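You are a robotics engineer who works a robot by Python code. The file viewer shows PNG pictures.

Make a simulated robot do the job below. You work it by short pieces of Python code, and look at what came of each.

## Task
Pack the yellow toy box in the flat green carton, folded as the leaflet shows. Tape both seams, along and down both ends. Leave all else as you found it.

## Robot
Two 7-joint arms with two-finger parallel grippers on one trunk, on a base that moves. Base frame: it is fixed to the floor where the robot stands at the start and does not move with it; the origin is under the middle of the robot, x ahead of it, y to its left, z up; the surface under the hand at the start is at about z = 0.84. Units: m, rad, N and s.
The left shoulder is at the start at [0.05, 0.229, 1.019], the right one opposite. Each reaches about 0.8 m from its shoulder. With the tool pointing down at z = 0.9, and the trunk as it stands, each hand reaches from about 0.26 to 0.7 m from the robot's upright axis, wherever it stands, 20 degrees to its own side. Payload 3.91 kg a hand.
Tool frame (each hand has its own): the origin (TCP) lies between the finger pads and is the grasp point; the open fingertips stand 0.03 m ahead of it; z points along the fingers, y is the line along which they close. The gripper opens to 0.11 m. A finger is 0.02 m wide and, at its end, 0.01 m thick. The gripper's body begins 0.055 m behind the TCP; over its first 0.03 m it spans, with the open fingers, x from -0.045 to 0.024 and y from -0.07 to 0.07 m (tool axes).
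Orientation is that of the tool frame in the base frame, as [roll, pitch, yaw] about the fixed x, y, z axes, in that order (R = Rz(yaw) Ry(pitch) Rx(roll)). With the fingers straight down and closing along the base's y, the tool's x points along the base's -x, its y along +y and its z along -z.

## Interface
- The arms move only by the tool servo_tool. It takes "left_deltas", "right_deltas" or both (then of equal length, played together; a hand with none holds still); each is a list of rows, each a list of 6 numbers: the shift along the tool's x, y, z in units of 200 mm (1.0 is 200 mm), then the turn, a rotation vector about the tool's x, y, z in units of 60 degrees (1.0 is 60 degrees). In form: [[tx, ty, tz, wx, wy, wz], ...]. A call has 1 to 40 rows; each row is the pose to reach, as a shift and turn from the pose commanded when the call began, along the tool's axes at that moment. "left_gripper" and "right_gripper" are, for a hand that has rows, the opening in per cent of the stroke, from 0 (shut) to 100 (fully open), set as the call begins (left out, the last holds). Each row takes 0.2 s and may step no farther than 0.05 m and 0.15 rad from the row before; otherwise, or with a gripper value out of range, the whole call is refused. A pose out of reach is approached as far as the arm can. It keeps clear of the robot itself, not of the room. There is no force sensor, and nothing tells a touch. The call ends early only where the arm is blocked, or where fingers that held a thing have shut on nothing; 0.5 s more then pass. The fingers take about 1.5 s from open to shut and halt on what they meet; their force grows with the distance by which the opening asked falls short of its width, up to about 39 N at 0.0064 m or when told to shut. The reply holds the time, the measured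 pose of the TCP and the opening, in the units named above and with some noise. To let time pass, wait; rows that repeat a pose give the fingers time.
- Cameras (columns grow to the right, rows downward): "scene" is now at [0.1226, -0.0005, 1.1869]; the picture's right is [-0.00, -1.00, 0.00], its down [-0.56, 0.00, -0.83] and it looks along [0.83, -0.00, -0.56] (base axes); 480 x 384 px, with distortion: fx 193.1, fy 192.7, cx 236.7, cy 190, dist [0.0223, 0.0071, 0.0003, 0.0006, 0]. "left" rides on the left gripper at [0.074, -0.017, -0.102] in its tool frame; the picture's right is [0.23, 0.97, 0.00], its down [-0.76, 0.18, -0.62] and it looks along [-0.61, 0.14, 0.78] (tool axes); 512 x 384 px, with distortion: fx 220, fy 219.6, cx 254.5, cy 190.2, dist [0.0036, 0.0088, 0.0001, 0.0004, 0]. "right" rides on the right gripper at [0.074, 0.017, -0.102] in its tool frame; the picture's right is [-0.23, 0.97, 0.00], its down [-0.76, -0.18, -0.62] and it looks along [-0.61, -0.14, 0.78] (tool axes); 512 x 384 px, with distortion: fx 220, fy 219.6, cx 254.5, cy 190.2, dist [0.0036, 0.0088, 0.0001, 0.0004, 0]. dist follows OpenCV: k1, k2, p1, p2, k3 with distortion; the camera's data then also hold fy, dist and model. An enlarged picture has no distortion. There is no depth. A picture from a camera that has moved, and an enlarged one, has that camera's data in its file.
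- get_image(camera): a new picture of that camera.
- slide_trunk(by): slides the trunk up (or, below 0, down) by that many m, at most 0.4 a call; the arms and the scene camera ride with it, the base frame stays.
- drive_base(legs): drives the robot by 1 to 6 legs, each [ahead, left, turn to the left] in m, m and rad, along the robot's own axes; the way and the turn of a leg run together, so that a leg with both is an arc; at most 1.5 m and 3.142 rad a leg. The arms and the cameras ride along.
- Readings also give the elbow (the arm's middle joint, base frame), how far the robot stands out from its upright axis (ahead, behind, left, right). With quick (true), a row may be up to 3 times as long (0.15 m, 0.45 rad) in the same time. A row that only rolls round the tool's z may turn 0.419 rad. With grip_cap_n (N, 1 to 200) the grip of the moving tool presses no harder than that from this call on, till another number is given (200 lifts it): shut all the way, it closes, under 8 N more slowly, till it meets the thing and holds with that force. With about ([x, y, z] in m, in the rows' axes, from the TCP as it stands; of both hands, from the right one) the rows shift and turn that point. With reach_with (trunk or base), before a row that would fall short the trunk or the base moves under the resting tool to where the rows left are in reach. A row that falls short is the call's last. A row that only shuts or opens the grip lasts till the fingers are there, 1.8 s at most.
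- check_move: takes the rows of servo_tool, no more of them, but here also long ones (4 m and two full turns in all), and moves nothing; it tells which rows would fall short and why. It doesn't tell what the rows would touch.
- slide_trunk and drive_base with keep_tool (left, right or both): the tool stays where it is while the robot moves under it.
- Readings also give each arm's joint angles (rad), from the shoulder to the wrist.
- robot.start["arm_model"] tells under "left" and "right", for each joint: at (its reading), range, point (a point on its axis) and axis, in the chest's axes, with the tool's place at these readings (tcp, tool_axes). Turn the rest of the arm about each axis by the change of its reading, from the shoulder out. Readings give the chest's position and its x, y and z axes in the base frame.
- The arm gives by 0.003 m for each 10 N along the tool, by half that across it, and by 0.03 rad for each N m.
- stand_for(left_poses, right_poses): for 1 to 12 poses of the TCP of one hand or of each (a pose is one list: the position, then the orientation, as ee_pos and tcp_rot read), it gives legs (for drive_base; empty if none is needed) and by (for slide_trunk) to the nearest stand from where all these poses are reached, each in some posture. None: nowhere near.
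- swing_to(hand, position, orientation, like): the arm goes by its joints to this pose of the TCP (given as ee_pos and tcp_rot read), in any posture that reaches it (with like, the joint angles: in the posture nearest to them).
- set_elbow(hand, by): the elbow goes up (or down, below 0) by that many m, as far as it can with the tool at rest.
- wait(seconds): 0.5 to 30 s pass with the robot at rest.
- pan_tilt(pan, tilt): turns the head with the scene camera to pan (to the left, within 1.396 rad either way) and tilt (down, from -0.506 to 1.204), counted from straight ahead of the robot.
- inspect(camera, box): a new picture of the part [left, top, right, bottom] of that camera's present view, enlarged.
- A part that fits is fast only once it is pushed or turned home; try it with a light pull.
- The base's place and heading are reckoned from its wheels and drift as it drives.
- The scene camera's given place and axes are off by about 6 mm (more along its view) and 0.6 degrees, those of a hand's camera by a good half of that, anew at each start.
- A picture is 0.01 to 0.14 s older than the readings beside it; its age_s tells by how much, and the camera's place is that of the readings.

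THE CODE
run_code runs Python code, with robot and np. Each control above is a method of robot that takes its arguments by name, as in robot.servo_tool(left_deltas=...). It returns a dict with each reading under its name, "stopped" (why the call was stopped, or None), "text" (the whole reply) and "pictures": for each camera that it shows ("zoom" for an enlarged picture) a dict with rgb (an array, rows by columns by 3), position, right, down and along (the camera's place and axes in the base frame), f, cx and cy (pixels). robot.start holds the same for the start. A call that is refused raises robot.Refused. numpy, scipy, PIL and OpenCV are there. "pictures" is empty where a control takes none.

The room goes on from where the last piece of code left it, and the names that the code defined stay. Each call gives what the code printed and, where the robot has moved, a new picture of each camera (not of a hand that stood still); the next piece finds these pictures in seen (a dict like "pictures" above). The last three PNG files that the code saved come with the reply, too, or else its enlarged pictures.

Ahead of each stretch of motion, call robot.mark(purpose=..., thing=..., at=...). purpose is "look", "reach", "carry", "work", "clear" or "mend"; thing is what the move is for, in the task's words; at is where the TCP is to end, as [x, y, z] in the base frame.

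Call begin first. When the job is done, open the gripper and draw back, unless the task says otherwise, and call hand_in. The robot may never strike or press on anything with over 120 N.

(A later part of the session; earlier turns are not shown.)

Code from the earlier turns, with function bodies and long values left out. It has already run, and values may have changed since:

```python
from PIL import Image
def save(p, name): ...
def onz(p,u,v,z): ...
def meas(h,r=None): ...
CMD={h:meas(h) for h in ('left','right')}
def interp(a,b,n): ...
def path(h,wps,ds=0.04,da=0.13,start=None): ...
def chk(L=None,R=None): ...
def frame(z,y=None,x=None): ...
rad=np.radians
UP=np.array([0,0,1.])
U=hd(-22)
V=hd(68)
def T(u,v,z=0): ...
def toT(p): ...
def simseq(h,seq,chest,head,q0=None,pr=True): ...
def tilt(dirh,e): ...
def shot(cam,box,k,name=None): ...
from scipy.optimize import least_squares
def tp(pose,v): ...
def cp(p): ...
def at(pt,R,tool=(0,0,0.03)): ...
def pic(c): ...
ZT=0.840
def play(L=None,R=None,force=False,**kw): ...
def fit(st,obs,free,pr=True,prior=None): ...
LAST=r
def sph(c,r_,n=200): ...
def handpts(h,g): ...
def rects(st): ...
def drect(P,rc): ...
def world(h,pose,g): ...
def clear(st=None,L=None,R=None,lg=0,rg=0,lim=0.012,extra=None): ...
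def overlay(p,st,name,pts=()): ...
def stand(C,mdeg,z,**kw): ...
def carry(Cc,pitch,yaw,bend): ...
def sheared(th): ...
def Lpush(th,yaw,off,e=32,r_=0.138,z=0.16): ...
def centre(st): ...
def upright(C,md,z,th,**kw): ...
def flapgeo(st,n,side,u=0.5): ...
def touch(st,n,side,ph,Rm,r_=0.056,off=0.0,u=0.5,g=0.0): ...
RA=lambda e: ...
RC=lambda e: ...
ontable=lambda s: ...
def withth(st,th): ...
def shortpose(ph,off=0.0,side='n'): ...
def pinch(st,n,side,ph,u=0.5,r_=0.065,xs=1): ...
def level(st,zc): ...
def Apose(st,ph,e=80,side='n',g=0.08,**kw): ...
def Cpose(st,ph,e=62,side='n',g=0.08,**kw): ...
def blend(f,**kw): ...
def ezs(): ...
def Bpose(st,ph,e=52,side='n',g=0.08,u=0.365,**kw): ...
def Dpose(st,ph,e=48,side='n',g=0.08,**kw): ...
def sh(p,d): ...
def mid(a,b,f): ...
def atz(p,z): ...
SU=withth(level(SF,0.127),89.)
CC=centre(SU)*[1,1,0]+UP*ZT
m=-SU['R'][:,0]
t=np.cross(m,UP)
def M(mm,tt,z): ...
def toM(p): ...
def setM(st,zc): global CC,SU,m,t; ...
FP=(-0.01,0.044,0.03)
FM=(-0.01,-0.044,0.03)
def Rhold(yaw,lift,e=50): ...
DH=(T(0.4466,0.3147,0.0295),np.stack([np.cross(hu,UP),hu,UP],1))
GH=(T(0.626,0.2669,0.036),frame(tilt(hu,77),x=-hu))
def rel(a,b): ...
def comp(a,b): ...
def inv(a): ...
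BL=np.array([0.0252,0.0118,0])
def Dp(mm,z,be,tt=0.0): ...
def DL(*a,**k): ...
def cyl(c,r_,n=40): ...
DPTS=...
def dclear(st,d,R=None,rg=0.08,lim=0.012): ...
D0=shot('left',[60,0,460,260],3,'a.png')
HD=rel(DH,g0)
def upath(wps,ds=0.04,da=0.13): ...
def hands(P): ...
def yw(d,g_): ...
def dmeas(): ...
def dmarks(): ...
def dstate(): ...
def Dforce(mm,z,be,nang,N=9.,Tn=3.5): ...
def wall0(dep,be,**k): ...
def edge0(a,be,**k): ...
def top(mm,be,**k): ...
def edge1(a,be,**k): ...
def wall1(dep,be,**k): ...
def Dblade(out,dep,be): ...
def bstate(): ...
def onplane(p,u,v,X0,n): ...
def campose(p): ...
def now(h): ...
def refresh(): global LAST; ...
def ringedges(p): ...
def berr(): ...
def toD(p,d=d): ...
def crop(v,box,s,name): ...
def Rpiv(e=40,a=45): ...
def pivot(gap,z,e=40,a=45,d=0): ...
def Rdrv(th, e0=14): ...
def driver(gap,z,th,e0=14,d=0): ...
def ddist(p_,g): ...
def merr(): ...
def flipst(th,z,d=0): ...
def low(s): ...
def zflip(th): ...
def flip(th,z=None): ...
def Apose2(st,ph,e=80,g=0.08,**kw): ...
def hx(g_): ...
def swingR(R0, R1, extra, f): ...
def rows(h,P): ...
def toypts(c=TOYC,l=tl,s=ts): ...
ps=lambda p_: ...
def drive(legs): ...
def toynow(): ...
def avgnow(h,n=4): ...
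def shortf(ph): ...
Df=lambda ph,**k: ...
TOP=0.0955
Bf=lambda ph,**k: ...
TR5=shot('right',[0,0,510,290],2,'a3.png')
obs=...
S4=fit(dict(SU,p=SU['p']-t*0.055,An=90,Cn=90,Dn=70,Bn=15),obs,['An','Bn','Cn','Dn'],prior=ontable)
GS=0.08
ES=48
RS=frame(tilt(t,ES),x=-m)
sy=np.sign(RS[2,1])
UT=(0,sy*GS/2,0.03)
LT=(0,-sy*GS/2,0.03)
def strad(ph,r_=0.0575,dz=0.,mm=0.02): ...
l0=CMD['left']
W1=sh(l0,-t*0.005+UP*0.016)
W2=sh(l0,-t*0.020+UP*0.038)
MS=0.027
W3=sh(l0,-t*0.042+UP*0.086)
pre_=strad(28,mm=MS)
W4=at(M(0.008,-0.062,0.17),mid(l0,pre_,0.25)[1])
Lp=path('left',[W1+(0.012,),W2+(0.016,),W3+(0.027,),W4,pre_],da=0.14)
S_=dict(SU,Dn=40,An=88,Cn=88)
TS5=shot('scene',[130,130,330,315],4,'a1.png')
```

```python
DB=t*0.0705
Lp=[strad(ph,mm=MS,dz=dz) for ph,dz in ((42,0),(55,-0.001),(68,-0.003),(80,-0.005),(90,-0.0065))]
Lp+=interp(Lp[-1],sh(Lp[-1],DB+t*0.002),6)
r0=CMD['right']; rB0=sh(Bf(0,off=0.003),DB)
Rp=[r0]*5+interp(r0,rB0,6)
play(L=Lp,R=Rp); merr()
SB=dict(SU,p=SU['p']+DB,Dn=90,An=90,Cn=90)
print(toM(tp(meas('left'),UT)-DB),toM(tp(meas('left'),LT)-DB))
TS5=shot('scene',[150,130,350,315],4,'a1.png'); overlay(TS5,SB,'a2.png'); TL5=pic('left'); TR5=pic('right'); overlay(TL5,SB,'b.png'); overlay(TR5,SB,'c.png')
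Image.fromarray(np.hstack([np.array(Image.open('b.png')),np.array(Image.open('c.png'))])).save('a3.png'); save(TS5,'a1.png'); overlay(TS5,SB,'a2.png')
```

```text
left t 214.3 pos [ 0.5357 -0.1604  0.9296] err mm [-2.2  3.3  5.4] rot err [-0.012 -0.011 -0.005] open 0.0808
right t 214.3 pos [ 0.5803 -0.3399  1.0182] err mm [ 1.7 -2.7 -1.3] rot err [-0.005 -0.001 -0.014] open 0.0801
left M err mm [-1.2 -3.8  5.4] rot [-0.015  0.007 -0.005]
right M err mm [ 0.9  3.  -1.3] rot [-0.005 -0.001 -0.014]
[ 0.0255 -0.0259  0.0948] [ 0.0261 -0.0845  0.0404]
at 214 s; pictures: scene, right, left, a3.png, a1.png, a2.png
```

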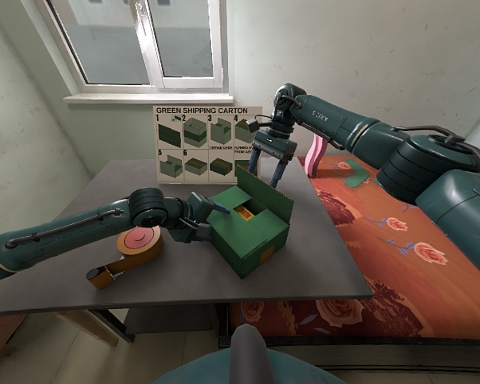

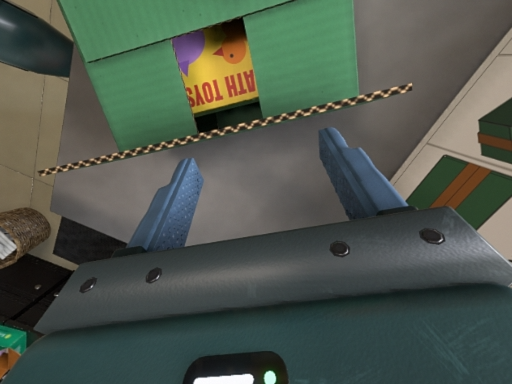

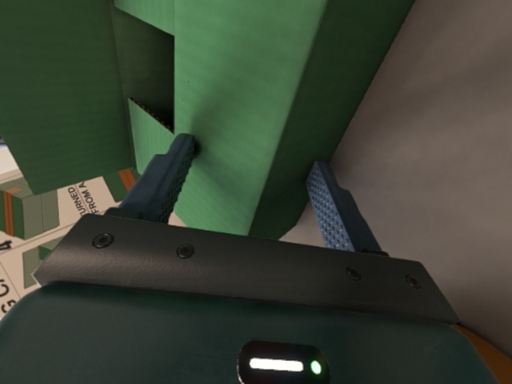

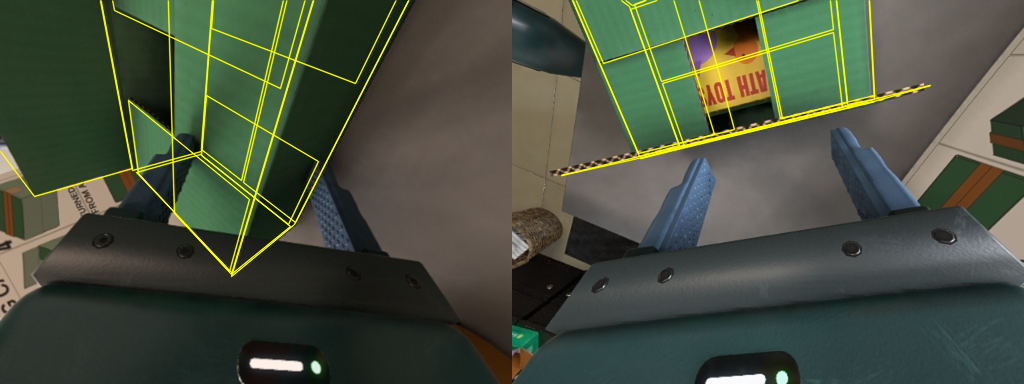

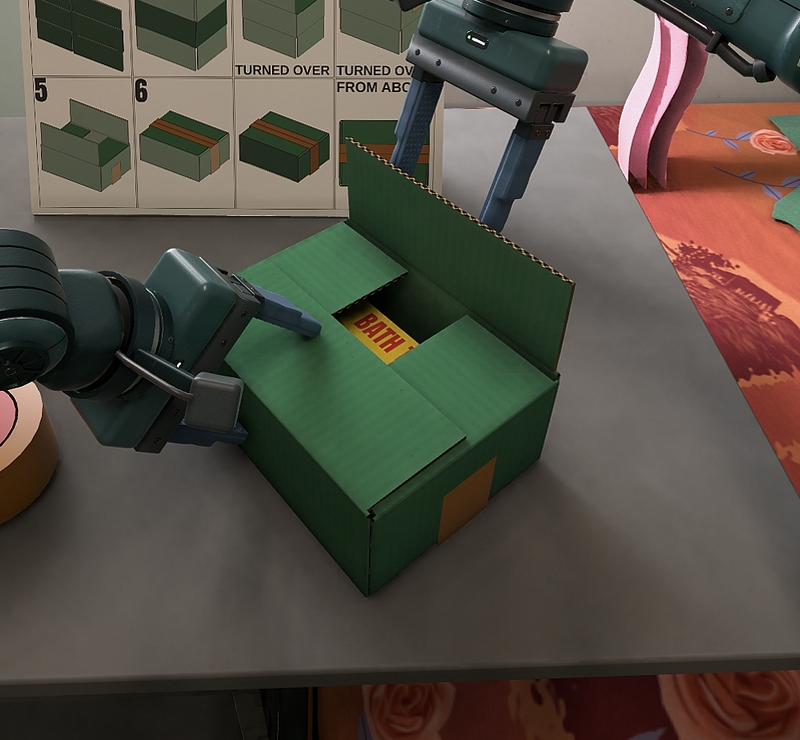

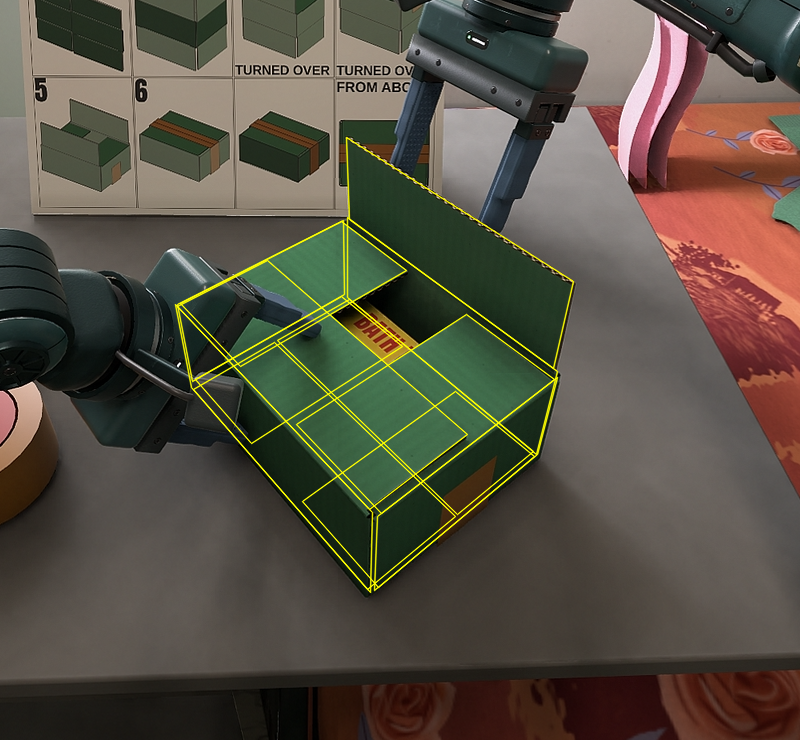

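```python
SB['p']=SB['p']-m*0.0015-t*0.0005; setM(SB,0.0475)
Bf=lambda ph,**k: Bpose(SU,ph,e=np.interp(ph,[0,25,90],[69,66,50]),u=0.41,r_=0.061,**k)
robot.mark(purpose='work',thing='long top flaps of the green carton',at=list(map(float,Bf(90)[0])))
play(R=[Bf(ph) for ph in (2,11,21,31)]); merr()
S_=dict(SU,Bn=28)
TS5=shot('scene',[150,130,350,315],4); overlay(TS5,S_,'a2.png')
```

```text
right t 215.6 pos [ 0.5694 -0.3054  1.0143] err mm [ 2.4 -4.  -2.3] rot err [-0.01  -0.    -0.017] open 0.0799
left M err mm [-1.2 -3.6  5.6] rot [-0.012  0.006 -0.005]
right M err mm [ 1.2  4.5 -2.3] rot [-0.01  -0.002 -0.017]
at 216 s; pictures: scene, right, a2.png
```

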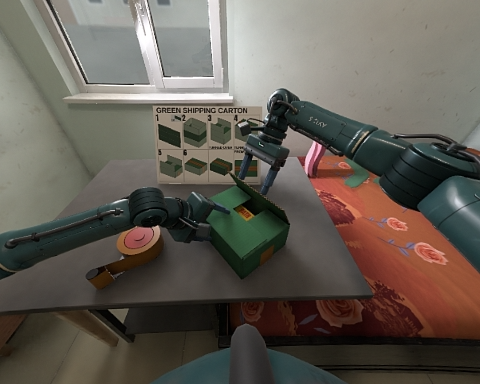

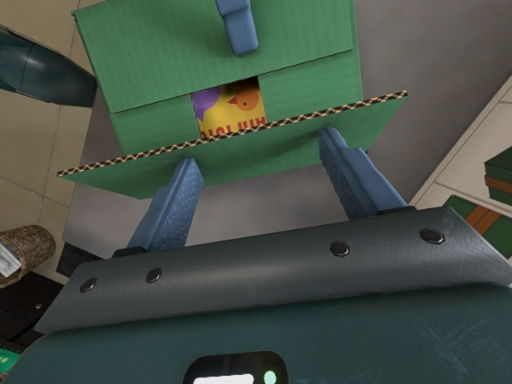

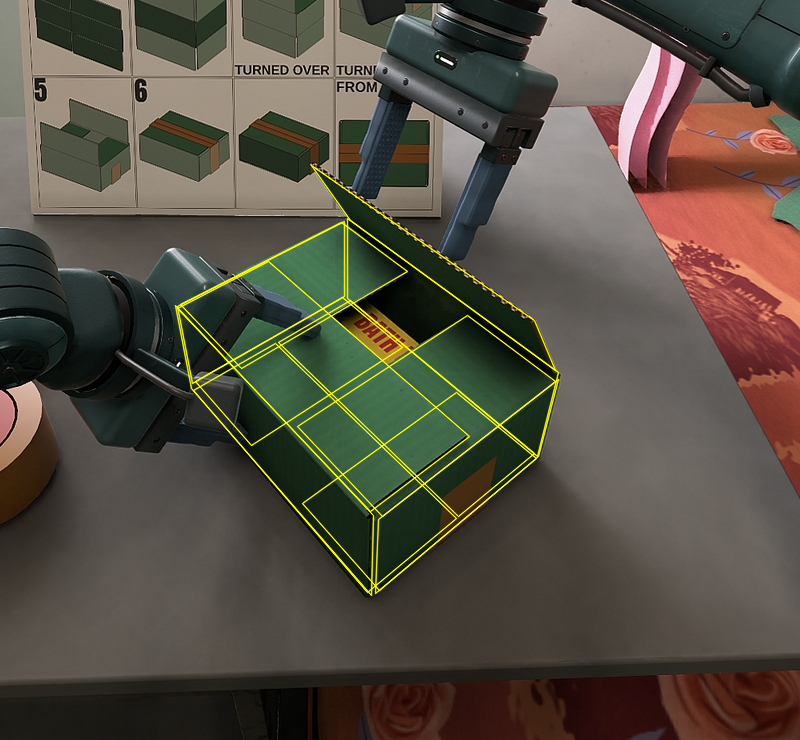

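```python
Rp=[Bf(ph) for ph in (42,54,66,77,87)]
c_=toM(tp(Bf(90),FP)); print(c_)
Rp+=[at(M(c_[0],c_[1]-0.003,TOP-0.004),Rhold(0,0),FP)]
play(R=Rp); merr()
print(toM(tp(meas('right'),FP)),toM(tp(meas('right'),FM)),toM(tp(meas('left'),UT)))
S_=dict(SU,An=90,Cn=90,Dn=90,Bn=90)
TS5=shot('scene',[150,130,350,315],4); overlay(TS5,S_,'a2.png'); TR5=shot('right',[0,0,510,290],2,'a3.png'); TL5=shot('left',[0,0,510,290],2,'a1.png')
```

```text
[0.0632 0.0281 0.0952]
right t 217.2 pos [ 0.5611 -0.271   0.9649] err mm [ 2.9 -0.7  4. ] rot err [-0.003  0.    -0.017] open 0.0801
left M err mm [-1.2 -3.6  5.5] rot [-0.013  0.007 -0.006]
right M err mm [2.6 1.5 4. ] rot [-0.003 -0.001 -0.017]
[0.0659 0.0275 0.0954] [-0.0221  0.026   0.0955] [ 0.027  -0.0252  0.0948]
at 217 s; pictures: scene, right, a2.png, a3.png, a1.png
```

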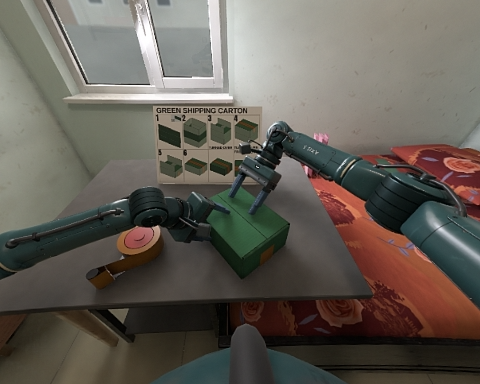

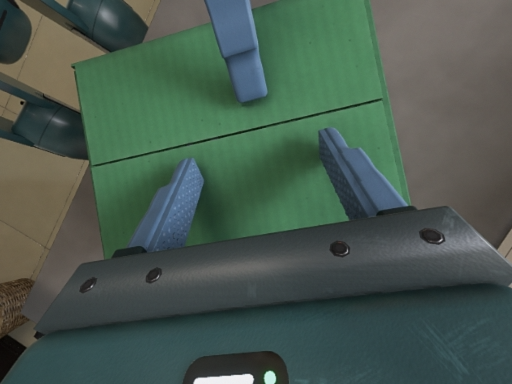

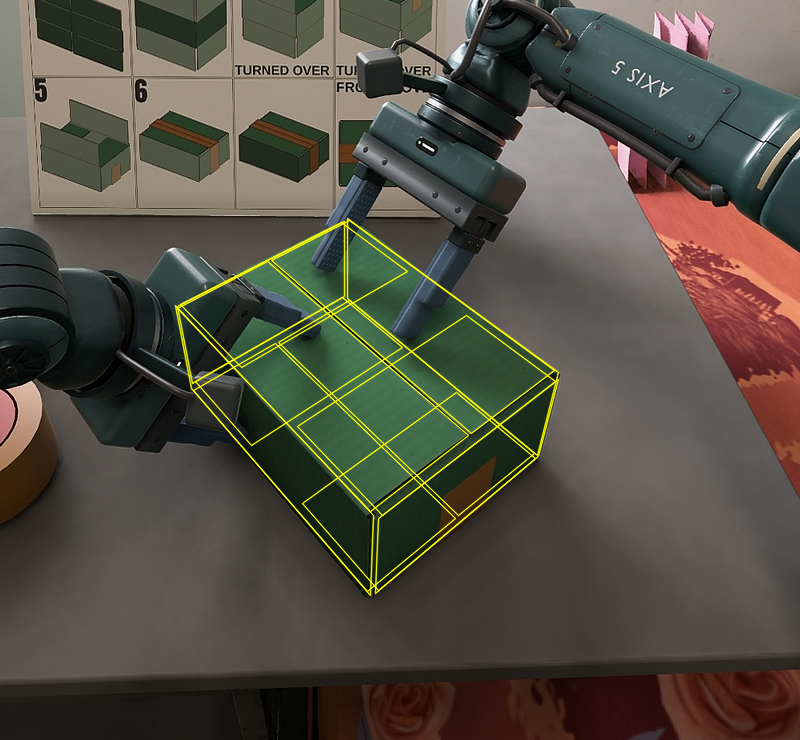

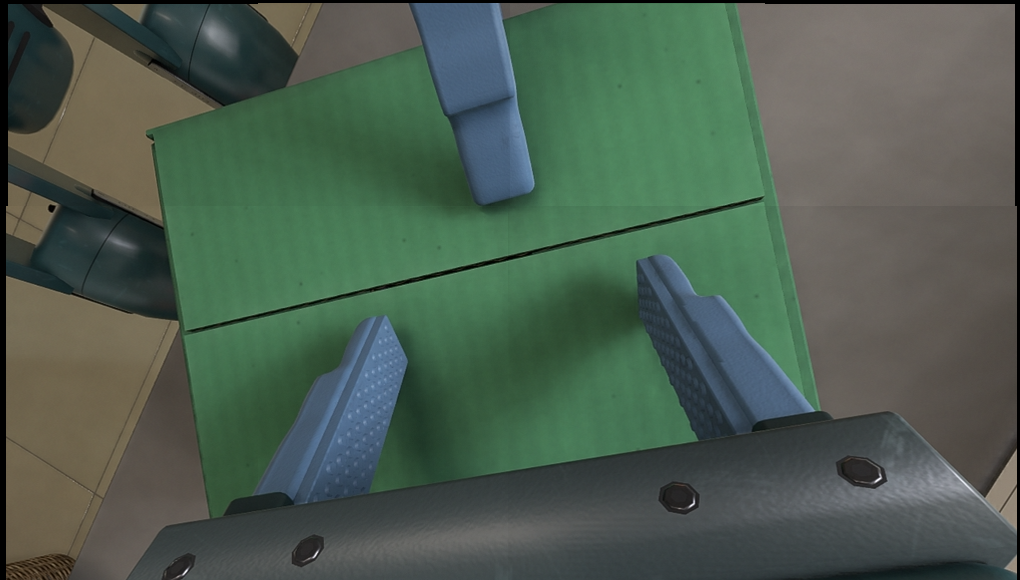

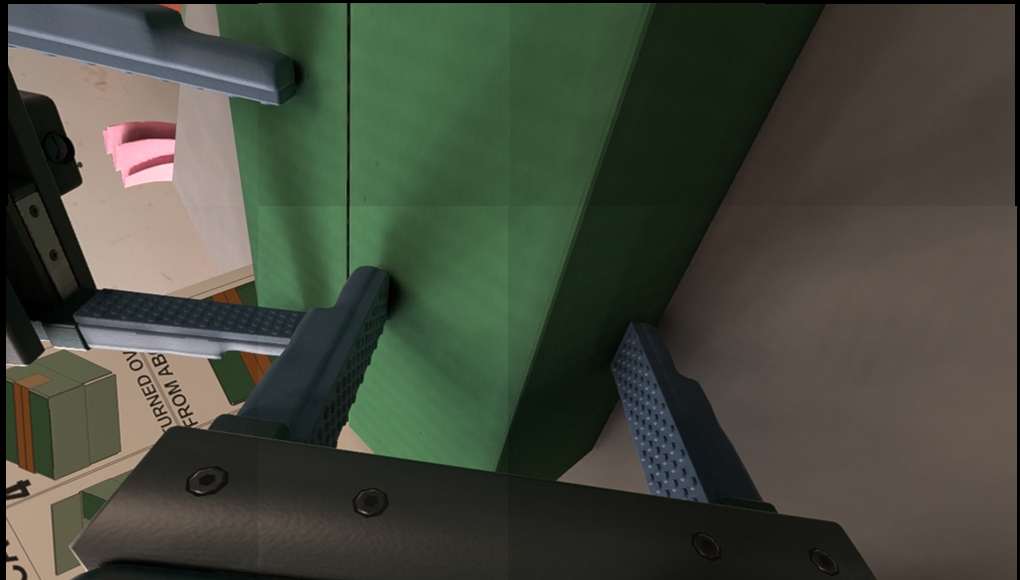

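```python
c_=toM(tp(CMD['right'],FP))
Rp=[at(M(c_[0],c_[1]-0.001,TOP-dz),Rhold(y,l),FP) for y,l,dz in [(4,5,0.004),(11,7,0.004),(18,7,0.004),(25,7,0.004),(32,5,0.004),(33,0,0.007)]]
print([c for c in clear(None,meas('left'),sh(Rp[-1],m*0.003),lg=GS,rg=0.08,lim=0.012)],toM(tp(Rp[-1],FM)))
robot.mark(purpose='work',thing='long top flaps of the green carton',at=list(map(float,Rp[-1][0])))
play(R=Rp); merr()
print(toM(tp(meas('right'),FP)),toM(tp(meas('right'),FM)))
TS5=shot('scene',[20,110,350,315],3); overlay(TS5,S_,'a2.png',[tp(DH,x) for x in ([0,0,.0265],BL+[0,0,.025],BL-[0,0,.025],[0.06,0.105,0.028])]); TR5=shot('right',[0,0,510,290],2,'a3.png')
```

```text
[('ltip', 'rtip', 13), ('lshank', 'rtip', 17)] [-0.0106 -0.0238  0.0885]
right t 218.8 pos [ 0.5544 -0.2453  0.9625] err mm [ 2.7 -1.1  4.6] rot err [ 0.004 -0.009 -0.012] open 0.0801
left M err mm [-1.2 -3.5  5.5] rot [-0.013  0.007 -0.006]
right M err mm [2.3 1.8 4.6] rot [ 0.002  0.01  -0.012]
[0.0656 0.0264 0.0935] [-0.0076 -0.0225  0.0929]
at 219 s; pictures: scene, right, a2.png, a3.png
```

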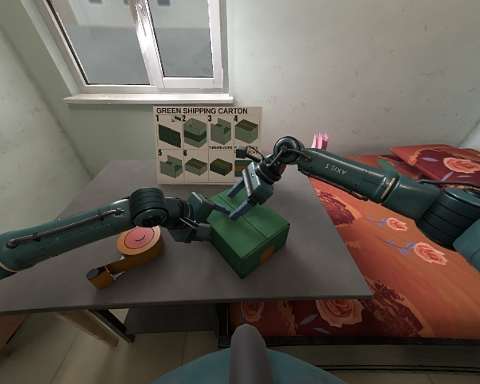

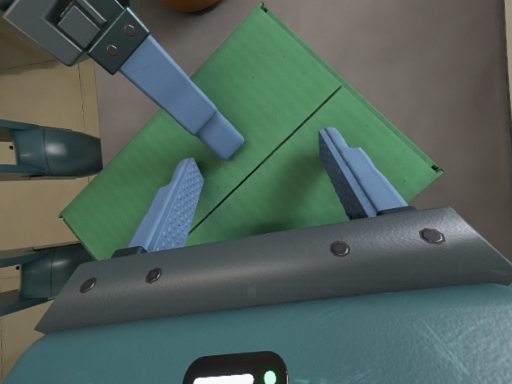

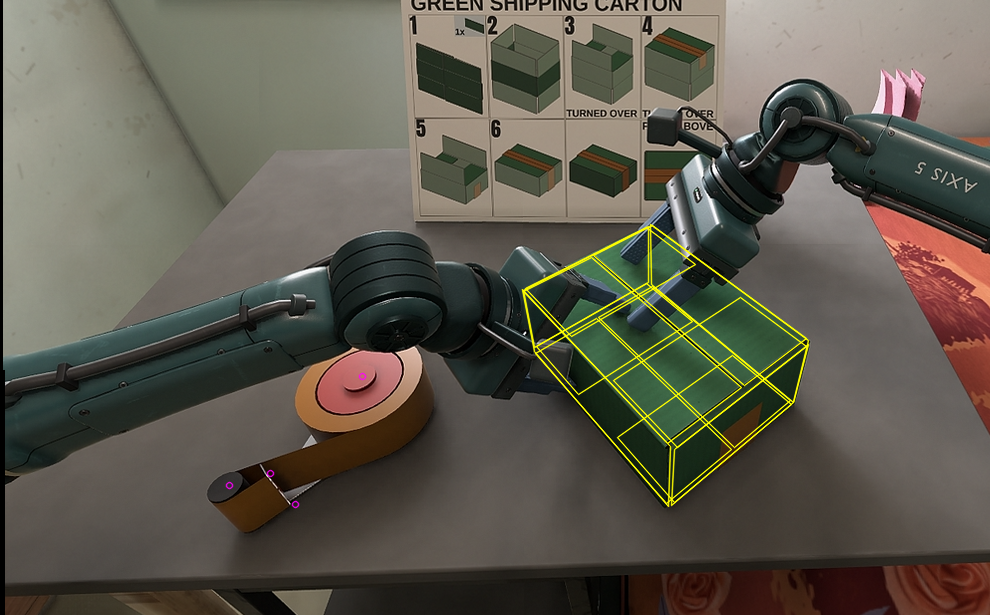

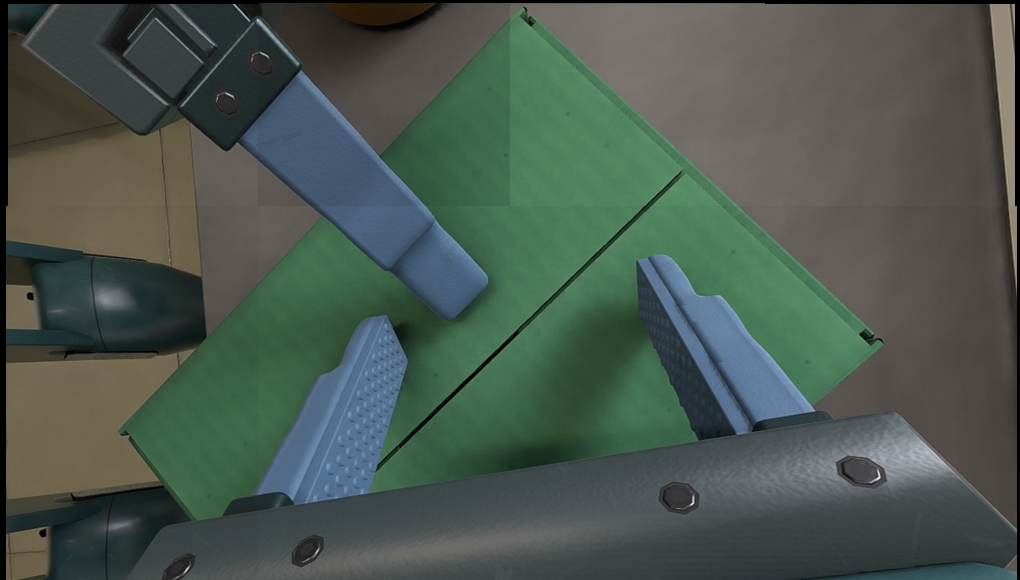

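```python
hov=(T(0.622,0.268,0.115),GH[1]); l0=CMD['left']
W1=sh(l0,-t*0.02+UP*0.025); W2=(T(0.575,0.19,0.145),mid(l0,hov,0.55)[1])
Lp=path('left',[W1+(0.02,),W2,hov])
for a in Lp: print([c for c in clear(S_,a,CMD['right'],lg=GS,rg=0.08) if c[0][0]=='l'],round(ddist(a,GS),3),end='; ')
robot.mark(purpose='reach',thing='tape dispenser',at=list(map(float,GH[0])))
play(L=Lp); merr()
print(toM(tp(meas('right'),FP)),toM(tp(meas('right'),FM)))
TS5=shot('scene',[20,110,350,315],3); DMK=[tp(DH,x) for x in ([0,0,.0265],BL+[0,0,.025],BL-[0,0,.025],[0.06,0.105,0.028])]
overlay(TS5,S_,'a2.png',DMK); TR5=shot('right',[0,0,510,290],2,'a3.png')
TL5=shot('left',[60,0,460,260],3); overlay(TL5,None,'a1.png',DMK+[tp(DH,[0.06+0.054*np.cos(a),0.105+0.054*np.sin(a),0.024]) for a in np.arange(16)*np.pi/8]+[tp(DH,[x,y,0.017]) for x in (0.0235,0.0445) for y in (0.17,0.19,0.21)])
```

```text
[('ltip', 'An', 9), ('ltip', 'D', 8), ('ltip', 'Dn', 6), ('ltip', 'rtip', 18)] 0.058; [] 0.062; [] 0.065; [] 0.047; [] 0.035; [] 0.033; [] 0.048; [] 0.042; [] 0.034; [] 0.036; [] 0.032; STOPPED stopped in row 3 (left hand): the held thing left the tool; the commanded pose is now the measured one
time: 220.0
left_ee_pos: [0.5306, -0.1433, 0.9486]
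left_tcp_rot: [-2.409, 0.006, -2.871]
left_opening: 0.0799
left_joint angles: [1.072, 0.862, -1.253, 2.1, 1.026, -0.97, 1.915]
left_elbow: [0.4805, 0.2751, 1.0702]
right_ee_pos: [0.5548, -0.2453, 0.9669]
right_tcp_rot: [3.14, -0.715, 1.257]
right_opening: 0.08
right_joint angles: [1.302, 0.438, -1.33, 1.368, -1.306, 1.145, -0.876]
right_elbow: [0.2403, -0.4853, 1.0954]
left joints allow a turn about the tool's z of: [5.934, -1.92]
trunk travel left (down, up): [-0.386, 0.117]
robot x, y, heading: [0.0806, -0.0372, -0.414]
stands out: [0.585, 0.295, 0.518, 0.412]
chest position: [0.0765, -0.0381, 1.1663]
chest axes: [[0.9158, -0.4017, 0.0007], [0.4017, 0.9158, 0.0001], [-0.0007, 0.0002, 1.0]]
head pan, tilt: [-0.002, 0.681]
stopped in row 3 (left hand): the held thing left the tool; the commanded pose is now the measured one
left t 220.0 pos [ 0.5306 -0.1433  0.9486] err mm [-146.5 -158.8   -6.4] rot err [-0.718  0.282  0.607] open 0.0799
Traceback (most recent call last):
  File "code138", line 6, in <module>
    play(L=Lp); merr()
    ~~~~^^^^^^
  File "code22", line 17, in play
    if r['stopped']: raise RuntimeError('stopped')
                     ^^^^^^^^^^^^^^^^^^^^^^^^^^^^^
RuntimeError: stopped
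at 220 s; pictures: scene, left
```

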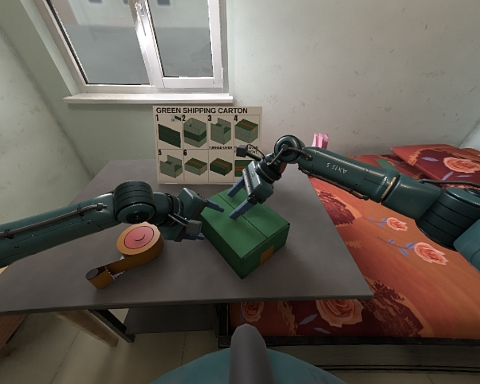

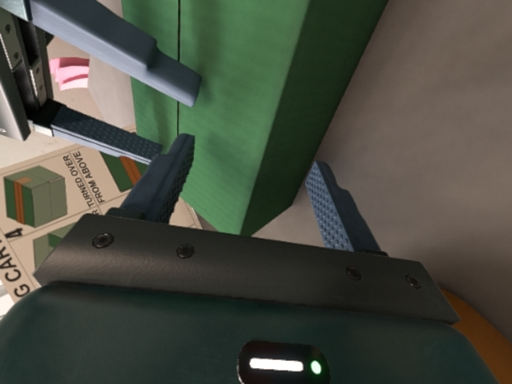

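```python
l0=CMD['left']; W2=(T(0.575,0.19,0.145),mid(l0,hov,0.55)[1])
Lp=path('left',[W2,hov])
play(L=Lp,R=[sh(CMD['right'],-UP*0.0045)],lg=60); merr()
print(toM(tp(meas('right'),FP)),toM(tp(meas('right'),FM)))
TS5=shot('scene',[20,110,350,315],3); DMK=[tp(DH,x) for x in ([0,0,.0265],BL+[0,0,.025],BL-[0,0,.025],[0.06,0.105,0.028])]
overlay(TS5,S_,'a2.png',DMK); TR5=shot('right',[0,0,510,290],2,'a3.png')
TL5=shot('left',[60,0,460,260],3); overlay(TL5,None,'a1.png',DMK+[tp(DH,[0.06+0.054*np.cos(a),0.105+0.054*np.sin(a),0.024]) for a in np.arange(16)*np.pi/8]+[tp(DH,[x,y,0.017]) for x in (0.0235,0.0445) for y in (0.17,0.19,0.21)])
```

```text
left t 222.4 pos [0.6784 0.0164 0.9561] err mm [1.3 0.9 1.1] rot err [0.001 0.003 0.001] open 0.0661
right t 222.4 pos [ 0.5545 -0.2459  0.964 ] err mm [ 2.8 -1.7 10.6] rot err [ 0.016 -0.005 -0.011] open 0.0799
left M err mm [ 1.5 -0.5  1.1] rot [ 0.002 -0.003  0.001]
right M err mm [ 2.3  2.4 10.6] rot [ 0.014  0.01  -0.011]
[0.0655 0.0266 0.0948] [-0.0077 -0.0222  0.0948]
at 222 s; pictures: scene, left, a2.png, a3.png, a1.png
```

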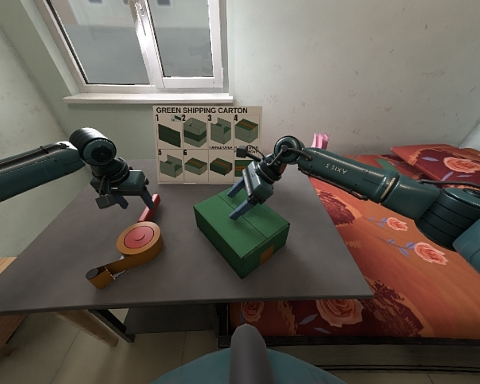

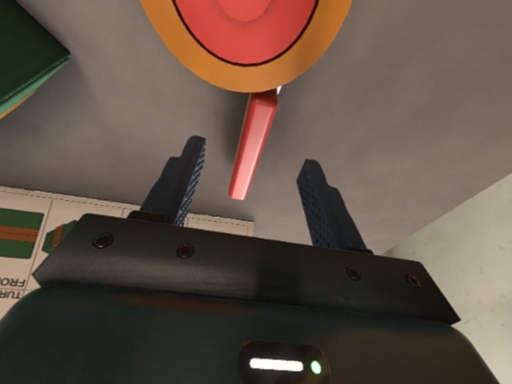

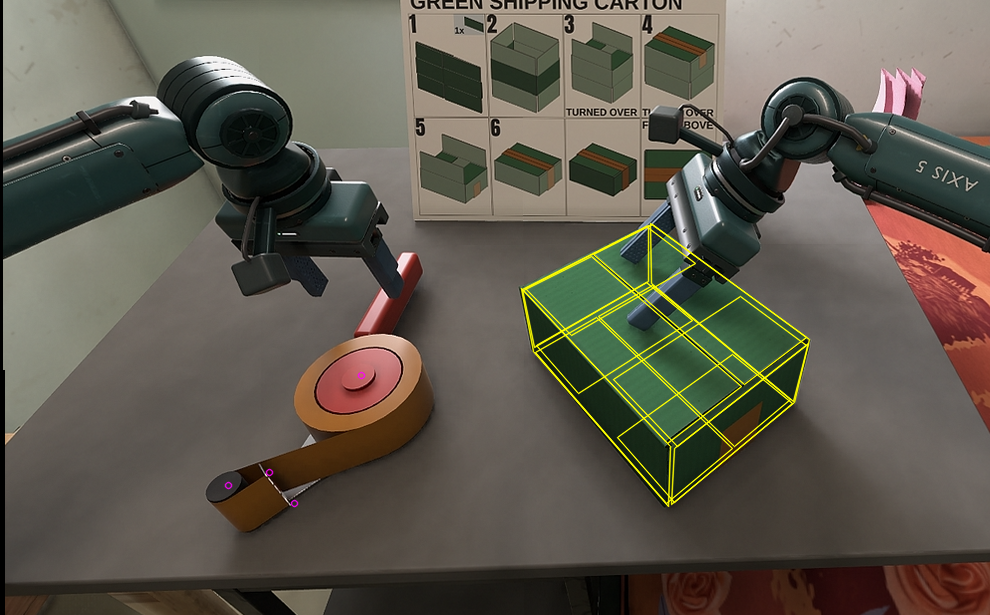

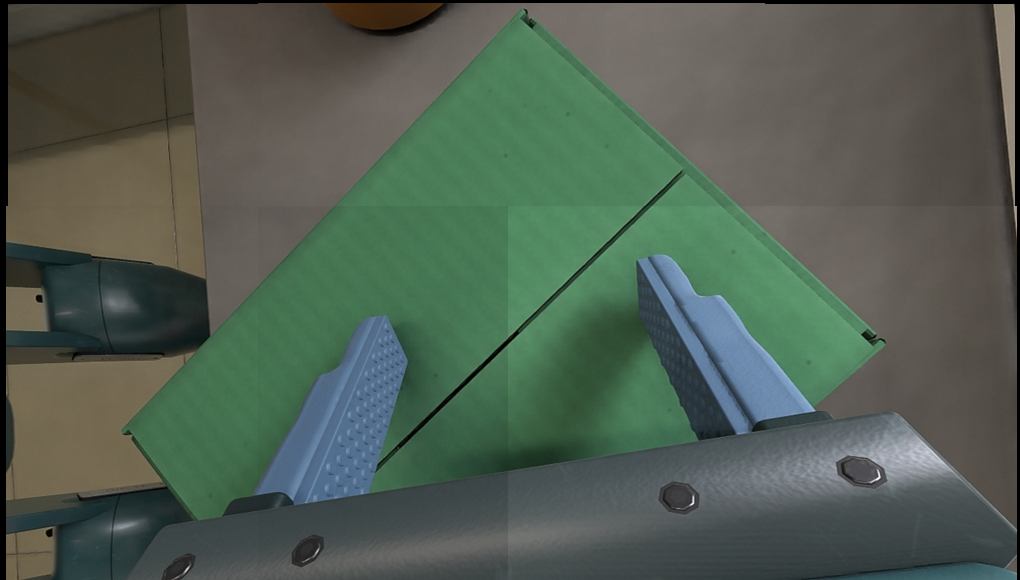

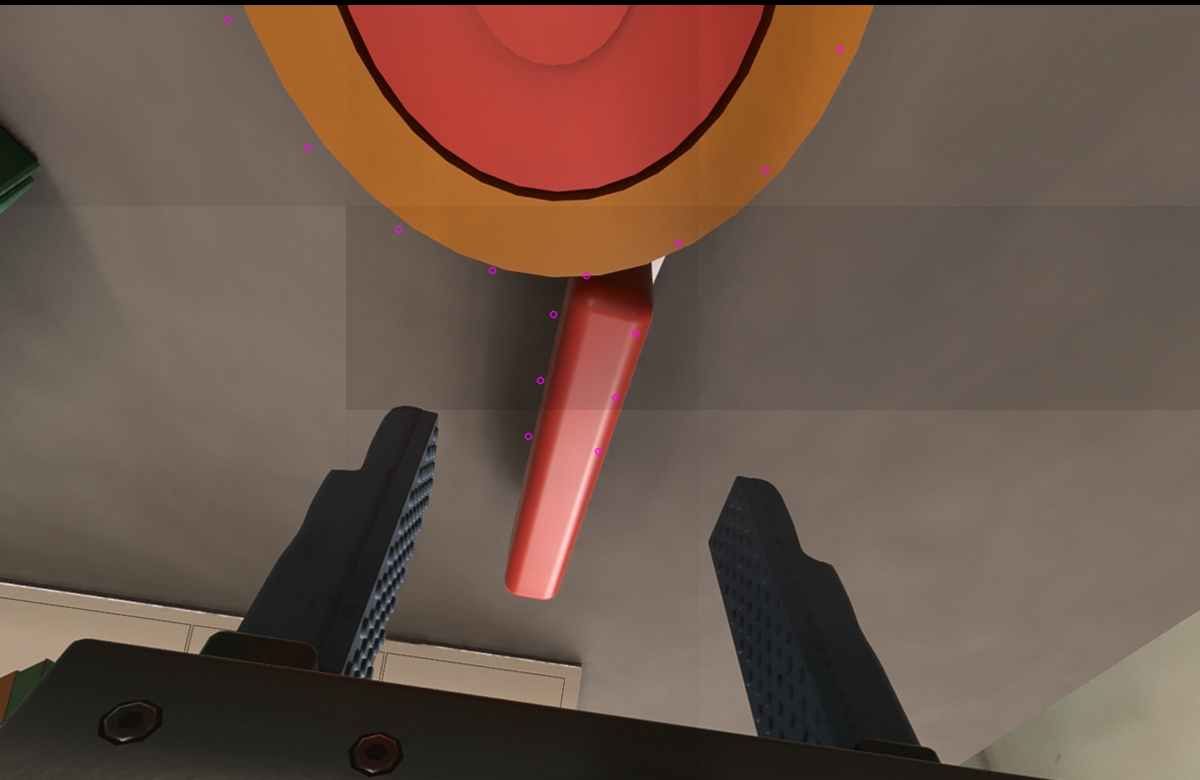

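```python
ring=[onz(cp(TL5),u_,v_,ZT+0.0535) for u_,v_ in [(245,7),(285,87),(325,145),(370,193),(415,230),(459,253),(507,271),(554,277),(602,275),(693,243),(738,212),(781,170),(822,115),(858,50)]]
f_=lambda x:[np.linalg.norm(p_[:2]-x[:2])-0.054 for p_ in ring]
so=least_squares(f_,tp(DH,[0.06,0.105,0])[:2]); dD=np.r_[so.x-tp(DH,[0.06,0.105,0])[:2],0]; print(dD@U,dD@V,np.abs(so.fun).max())
print([DH[1].T@(onz(cp(TL5),u_,v_,ZT+0.0465)-DH[0]) for u_,v_ in [(614,303),(532,595)]])
# the carton, for the tape
SF=fit(S_,[(TR5,684,172,('D',1,'n',1,1)),(TR5,685,175,('B',0,'n',1,1)),(TR5,122,433,('D',0,'n',None,1)),(TR5,886,343,('B',0,'n',None,1)),(TR5,524,9,('D',1,'n',None,1)),(TS5,668,505,('D',0,'f',None,1)),(TS5,795,402,('C',0,'f',None,1)),(TS5,531,350,('D',1,'f',None,1)),(TS5,521,289,('D',1,'n',None,1)),(TS5,809,340,('B',1,'n',None,1))],[],prior=ontable)
print(toM(centre(SF)),[toM(onz(cp(TR5),u_,v_,ZT+TOP)).round(4) for u_,v_ in [(684,173),(380,465),(690,164),(538,24),(130,438),(190,517)]])
GH2=sh(GH,dD-np.array([0.0013,0.0009,0.0005]))
play(L=path('left',[GH2],ds=0.03),lg=40)
play(L=[GH2],lg=0); g0=meas('left')
robot.mark(purpose='carry',thing='tape dispenser',at=list(map(float,DL(-0.14,0.045,-40)[0])))
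play(L=path('left',[sh(GH2,UP*0.05-U*0.01)],ds=0.025))
print(rel(sh(DH,dD),g0)[0],HD[0])
D4=shot('left',[60,0,460,260],3); Image.fromarray((D4['rgb']//2+D0['rgb']//2)).save('a1.png')
D3=shot('scene',[50,170,190,300],5); overlay(D3,None,'a2.png',dmarks())
```

```text
-0.0007907667831904172 0.003333145588961368 0.0004116753728698394
[array([0.0308, 0.1635, 0.017 ]), array([0.0306, 0.2874, 0.017 ])]
res [3.9 5.5 1.  2.5 3.9 1.7 0.2 1.1 1.8 3.4]
{} p [ 0.6146 -0.1347  0.8888] rpy [ -90.5887   -0.3709 -164.4896]
[0.0003 0.0007 0.0487] [array([0.1063, 0.0012, 0.0955]), array([-0.0383, -0.0007,  0.0955]), array([0.1097, 0.0005, 0.0955]), array([ 0.1105, -0.0728,  0.0955]), array([-0.1083, -0.0791,  0.0955]), array([-0.1092, -0.0385,  0.0955])]
left t 223.4 pos [0.6799 0.0172 0.8748] err mm [ 0.3  1.8 -0.7] rot err [ 0.     0.002 -0.001] open 0.044
left t 224.6 pos [0.6797 0.017  0.8751] err mm [ 0.1  1.6 -0.4] rot err [ 0.001  0.001 -0.001] open 0.0217
left t 225.6 pos [0.6705 0.0189 0.9261] err mm [ 0.2 -0.3  0.6] rot err [-0.002 -0.006 -0.   ] open 0.0217
[0.0345 0.181  0.0056] [0.0338 0.1834 0.0064]
at 226 s; pictures: scene, left, a1.png, a2.png
```

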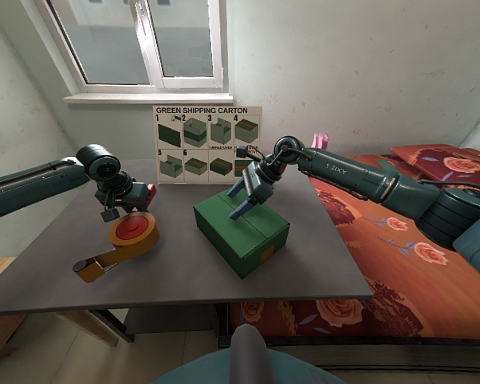

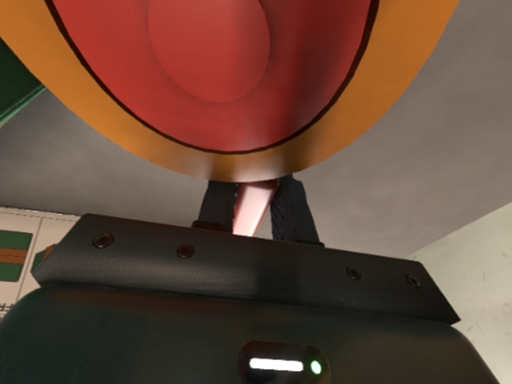

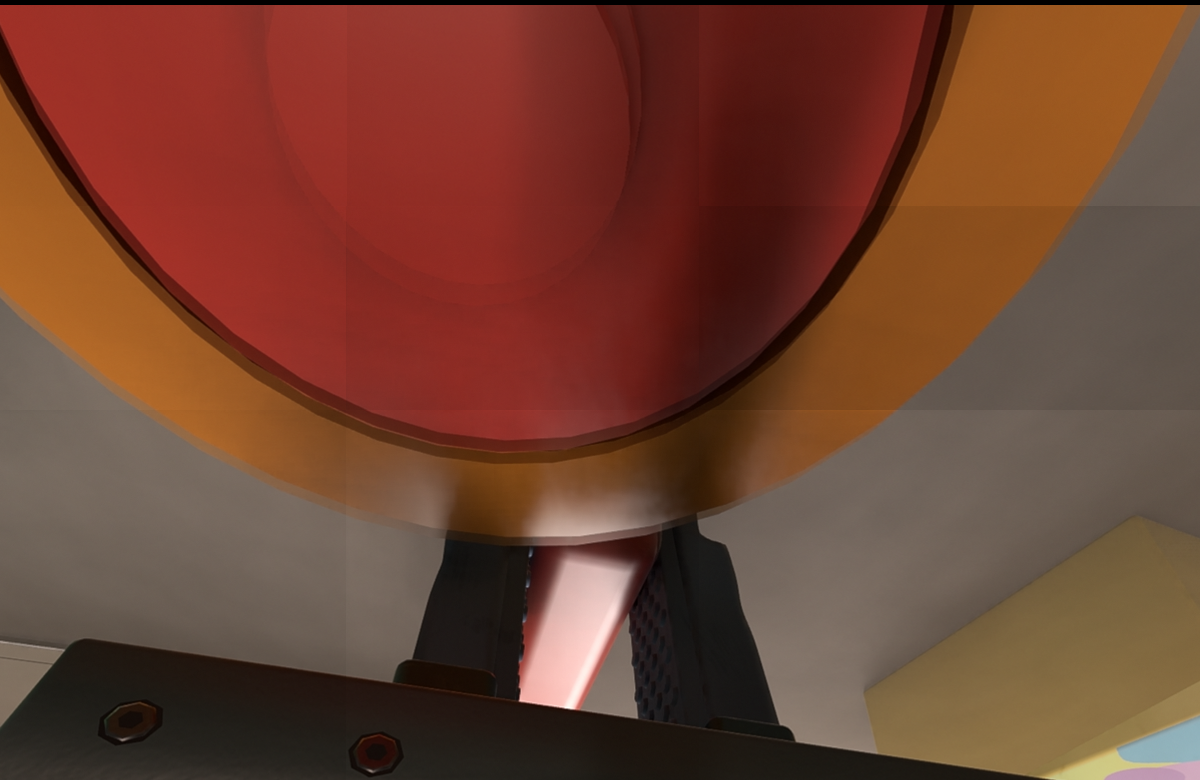

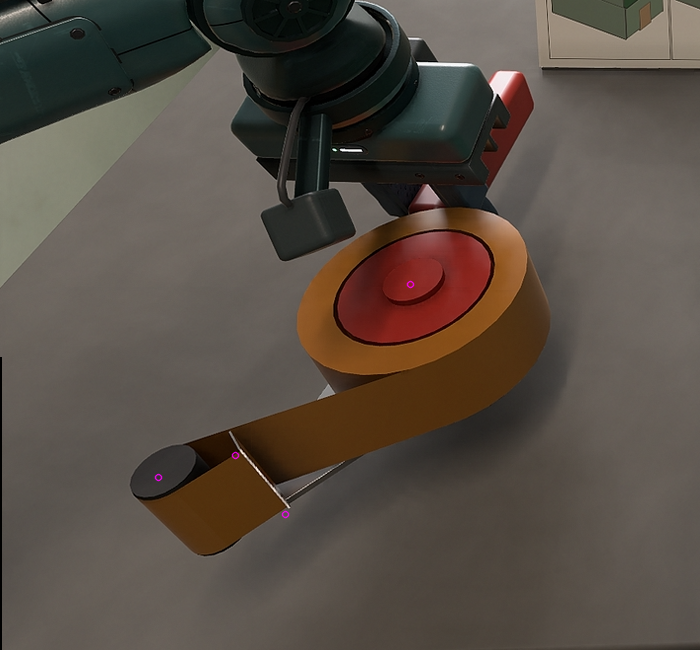

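```python
HD=(np.array([0.0342,0.1813,0.0059]),HD[1]); CC=CC+t*0.0003
dz=TOP-0.174; BE=-40
P=upath([yw(Dp(0.0,0.2+dz,12,-0.14),-25),yw(Dp(-0.11,0.205+dz,-15,-0.06),-22),yw(Dp(-0.152,0.18+dz,-32,-0.012),-10),Dp(-0.138,0.123+dz,BE)],ds=0.045,da=0.145)
print(len(P),chk(L=hands(P+[Dp(-0.118,0.122+dz,BE),Dp(-0.118,0.185+dz,BE),Dp(-0.065,0.18+dz,-15)])))
for i,d in enumerate(P):
    c=[x for x in dclear(S_,d,meas('right'),lim=0.018) if x[0][0]=='l']
    if c: print(i,c)
ch=np.array(LAST['chest position']); hh=LAST['robot x, y, heading'][2]
full=[wall0(0.05,-40),wall0(0.005,-35),edge0(0,-25),top(-0.065,-15),top(0,6),top(0.05,24),top(0.1,45),wall1(0.005,58),wall1(0.06,55),wall1(0.06,29)]
q=simseq('left',[(str(i),)+p_ for i,p_ in enumerate(hands(P[::4]+full))],ch,hh)
for d in full[-3:]:
    X=np.array([toT(x) for x in d[0]+DPTS['handle']@d[1].T]); print('leaflet gap',((0.835+0.55*X[:,2]-X[:,0])/1.14).min())
```

```text
25 every row is in reach
14 [('lroller', 'D', 16), ('lroller', 'Dn', 16)]
15 [('lroller', 'D', 17), ('lroller', 'Dn', 17)]
18 [('lroller', 'C', 17), ('lroller', 'Cn', 17), ('lroller', 'D', 16), ('lroller', 'Dn', 14)]
19 [('lroller', 'C', 13), ('lroller', 'Cn', 13), ('lroller', 'Dn', 13)]
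20 [('lroller', 'C', 16), ('lroller', 'Cn', 16)]
23 [('lroller', 'C', 16)]
24 [('lroller', 'C', 13)]
left 0            q [ 1.26  0.98 -1.28  1.76  1.28 -1.33  0.67] err 0.000/0.000 margin 0.68/0.68 elbow [0.33 0.46 0.27] wrist [0.56 0.26 0.29]
left 1            q [ 1.07  1.04 -0.95  2.03  1.33 -1.02  0.57] err 0.000/0.000 margin 0.49/0.49 elbow [0.3  0.47 0.25] wrist [0.5  0.26 0.33]
left 2            q [ 0.76  1.07 -0.64  2.18  1.56 -0.6   0.21] err 0.000/0.000 margin 0.33/0.33 elbow [0.27 0.48 0.22] wrist [0.45 0.27 0.32]
left 3            q [ 0.28  0.48 -0.05  2.18  1.88 -0.9  -0.54] err 0.000/0.000 margin 0.33/0.31 elbow [0.24 0.36 0.07] wrist [0.45 0.27 0.26]
left 4            q [ 0.35  0.53 -0.59  2.47  1.23 -0.5  -0.46] err 0.000/0.000 margin 0.05/0.05 elbow [0.25 0.36 0.07] wrist [0.36 0.15 0.26]
left 5            q [ 0.28  0.24 -1.05  2.41  0.2  -0.52 -0.28] err 0.000/0.000 margin 0.11/0.03 elbow [0.24 0.28 0.03] wrist [0.29 0.04 0.22]
left 6            q [ 0.03  0.09 -1.13  2.1  -0.37 -0.31 -0.31] err 0.000/0.000 margin 0.42/0.24 elbow [0.16 0.23 0.01] wrist [ 0.26 -0.03  0.13]
left 7            q [ 0.12  0.14 -1.13  2.12 -0.36 -0.34 -0.23] err 0.000/0.000 margin 0.39/0.39 elbow [0.19 0.24 0.02] wrist [ 0.28 -0.02  0.14]
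left 8            q [ 0.26  0.11 -1.14  2.23 -0.3  -0.54 -0.1 ] err 0.000/0.000 margin 0.28/0.28 elbow [0.23 0.24 0.03] wrist [ 0.29 -0.01  0.19]
left 9            q [ 0.34  0.13 -1.07  2.27 -0.22 -0.59  0.09] err 0.000/0.000 margin 0.24/0.24 elbow [0.26 0.24 0.04] wrist [0.31 0.01 0.22]
left 10           q [ 0.47  0.27 -0.94  2.27 -0.06 -0.55  0.32] err 0.000/0.000 margin 0.25/0.24 elbow [0.29 0.28 0.06] wrist [0.36 0.04 0.23]
left 11           q [ 0.6   0.46 -0.73  2.11  0.31 -0.38  0.59] err 0.000/0.000 margin 0.40/0.28 elbow [0.32 0.34 0.1 ] wrist [0.45 0.12 0.25]
left 12           q [ 0.75  0.62 -0.75  1.86  0.67 -0.18  0.72] err 0.000/0.000 margin 0.66/0.52 elbow [0.33 0.38 0.14] wrist [0.53 0.18 0.24]
left 13           q [ 1.14  0.76 -1.24  1.48  0.94  0.18  1.12] err 0.000/0.000 margin 1.03/0.83 elbow [0.37 0.41 0.23] wrist [0.61 0.24 0.22]
left 14           q [ 1.22  0.72 -1.41  1.27  0.84  0.31  1.53] err 0.000/0.000 margin 1.13/1.13 elbow [0.38 0.4  0.24] wrist [0.64 0.26 0.19]
left 15           q [ 1.08  0.68 -1.32  1.2   0.72  0.37  1.48] err 0.000/0.000 margin 1.08/1.08 elbow [0.37 0.39 0.21] wrist [0.63 0.26 0.14]
left 16           q [ 0.89  0.7  -1.03  1.52  0.58  0.2   1.02] err 0.000/0.000 margin 0.99/0.99 elbow [0.35 0.4  0.18] wrist [0.59 0.22 0.17]
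leaflet gap 0.0959011345958635
leaflet gap 0.08215720933849105
leaflet gap 0.1849359653384779
at 226 s; pictures: scene
```

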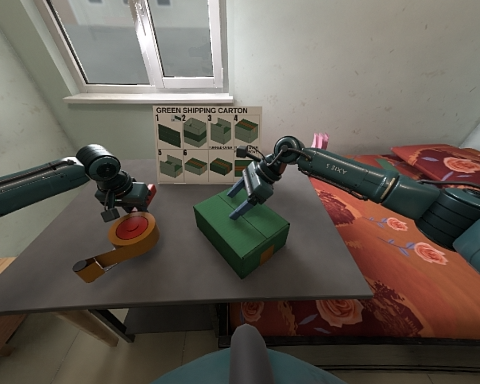

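```python
P=upath([yw(Dp(0.0,0.204+dz,12,-0.14),-25),yw(Dp(-0.11,0.21+dz,-15,-0.06),-22),yw(Dp(-0.152,0.184+dz,-32,-0.012),-10),Dp(-0.138,0.123+dz,BE)],ds=0.045,da=0.145)
robot.mark(purpose='carry',thing='tape dispenser',at=list(map(float,hands(P)[-1][0])))
play(hands(P)); print(LAST['left_joint angles'],toT(np.array(LAST['left_elbow'])),LAST['chest position']); dstate(); print('cmd',toM(P[-1][0])); merr()
B3=shot('scene',[150,150,390,350],4); overlay(B3,S_,'a2.png',dmarks())
```

```text
left t 231.4 pos [ 0.2589 -0.3111  1.0008] err mm [ 0.8 -0.4 -0.6] rot err [ 0.001  0.011 -0.004] open 0.0217
[1.134, 0.093, -2.014, 2.091, 2.257, 1.161, -2.021] [0.4182 0.2231 0.1899] [0.0769, -0.0382, 1.1671]
roller [-0.1385  0.0006  0.0424] beta -39.4 axis tilt [-0.2177  0.2384] open 0.0217
cmd [-0.138   0.      0.0445]
left M err mm [ 0.7  0.6 -0.6] rot [ 0.004 -0.01  -0.004]
right M err mm [ 2.4  2.3 10.6] rot [ 0.015  0.009 -0.012]
at 231 s; pictures: scene, left, a2.png
```

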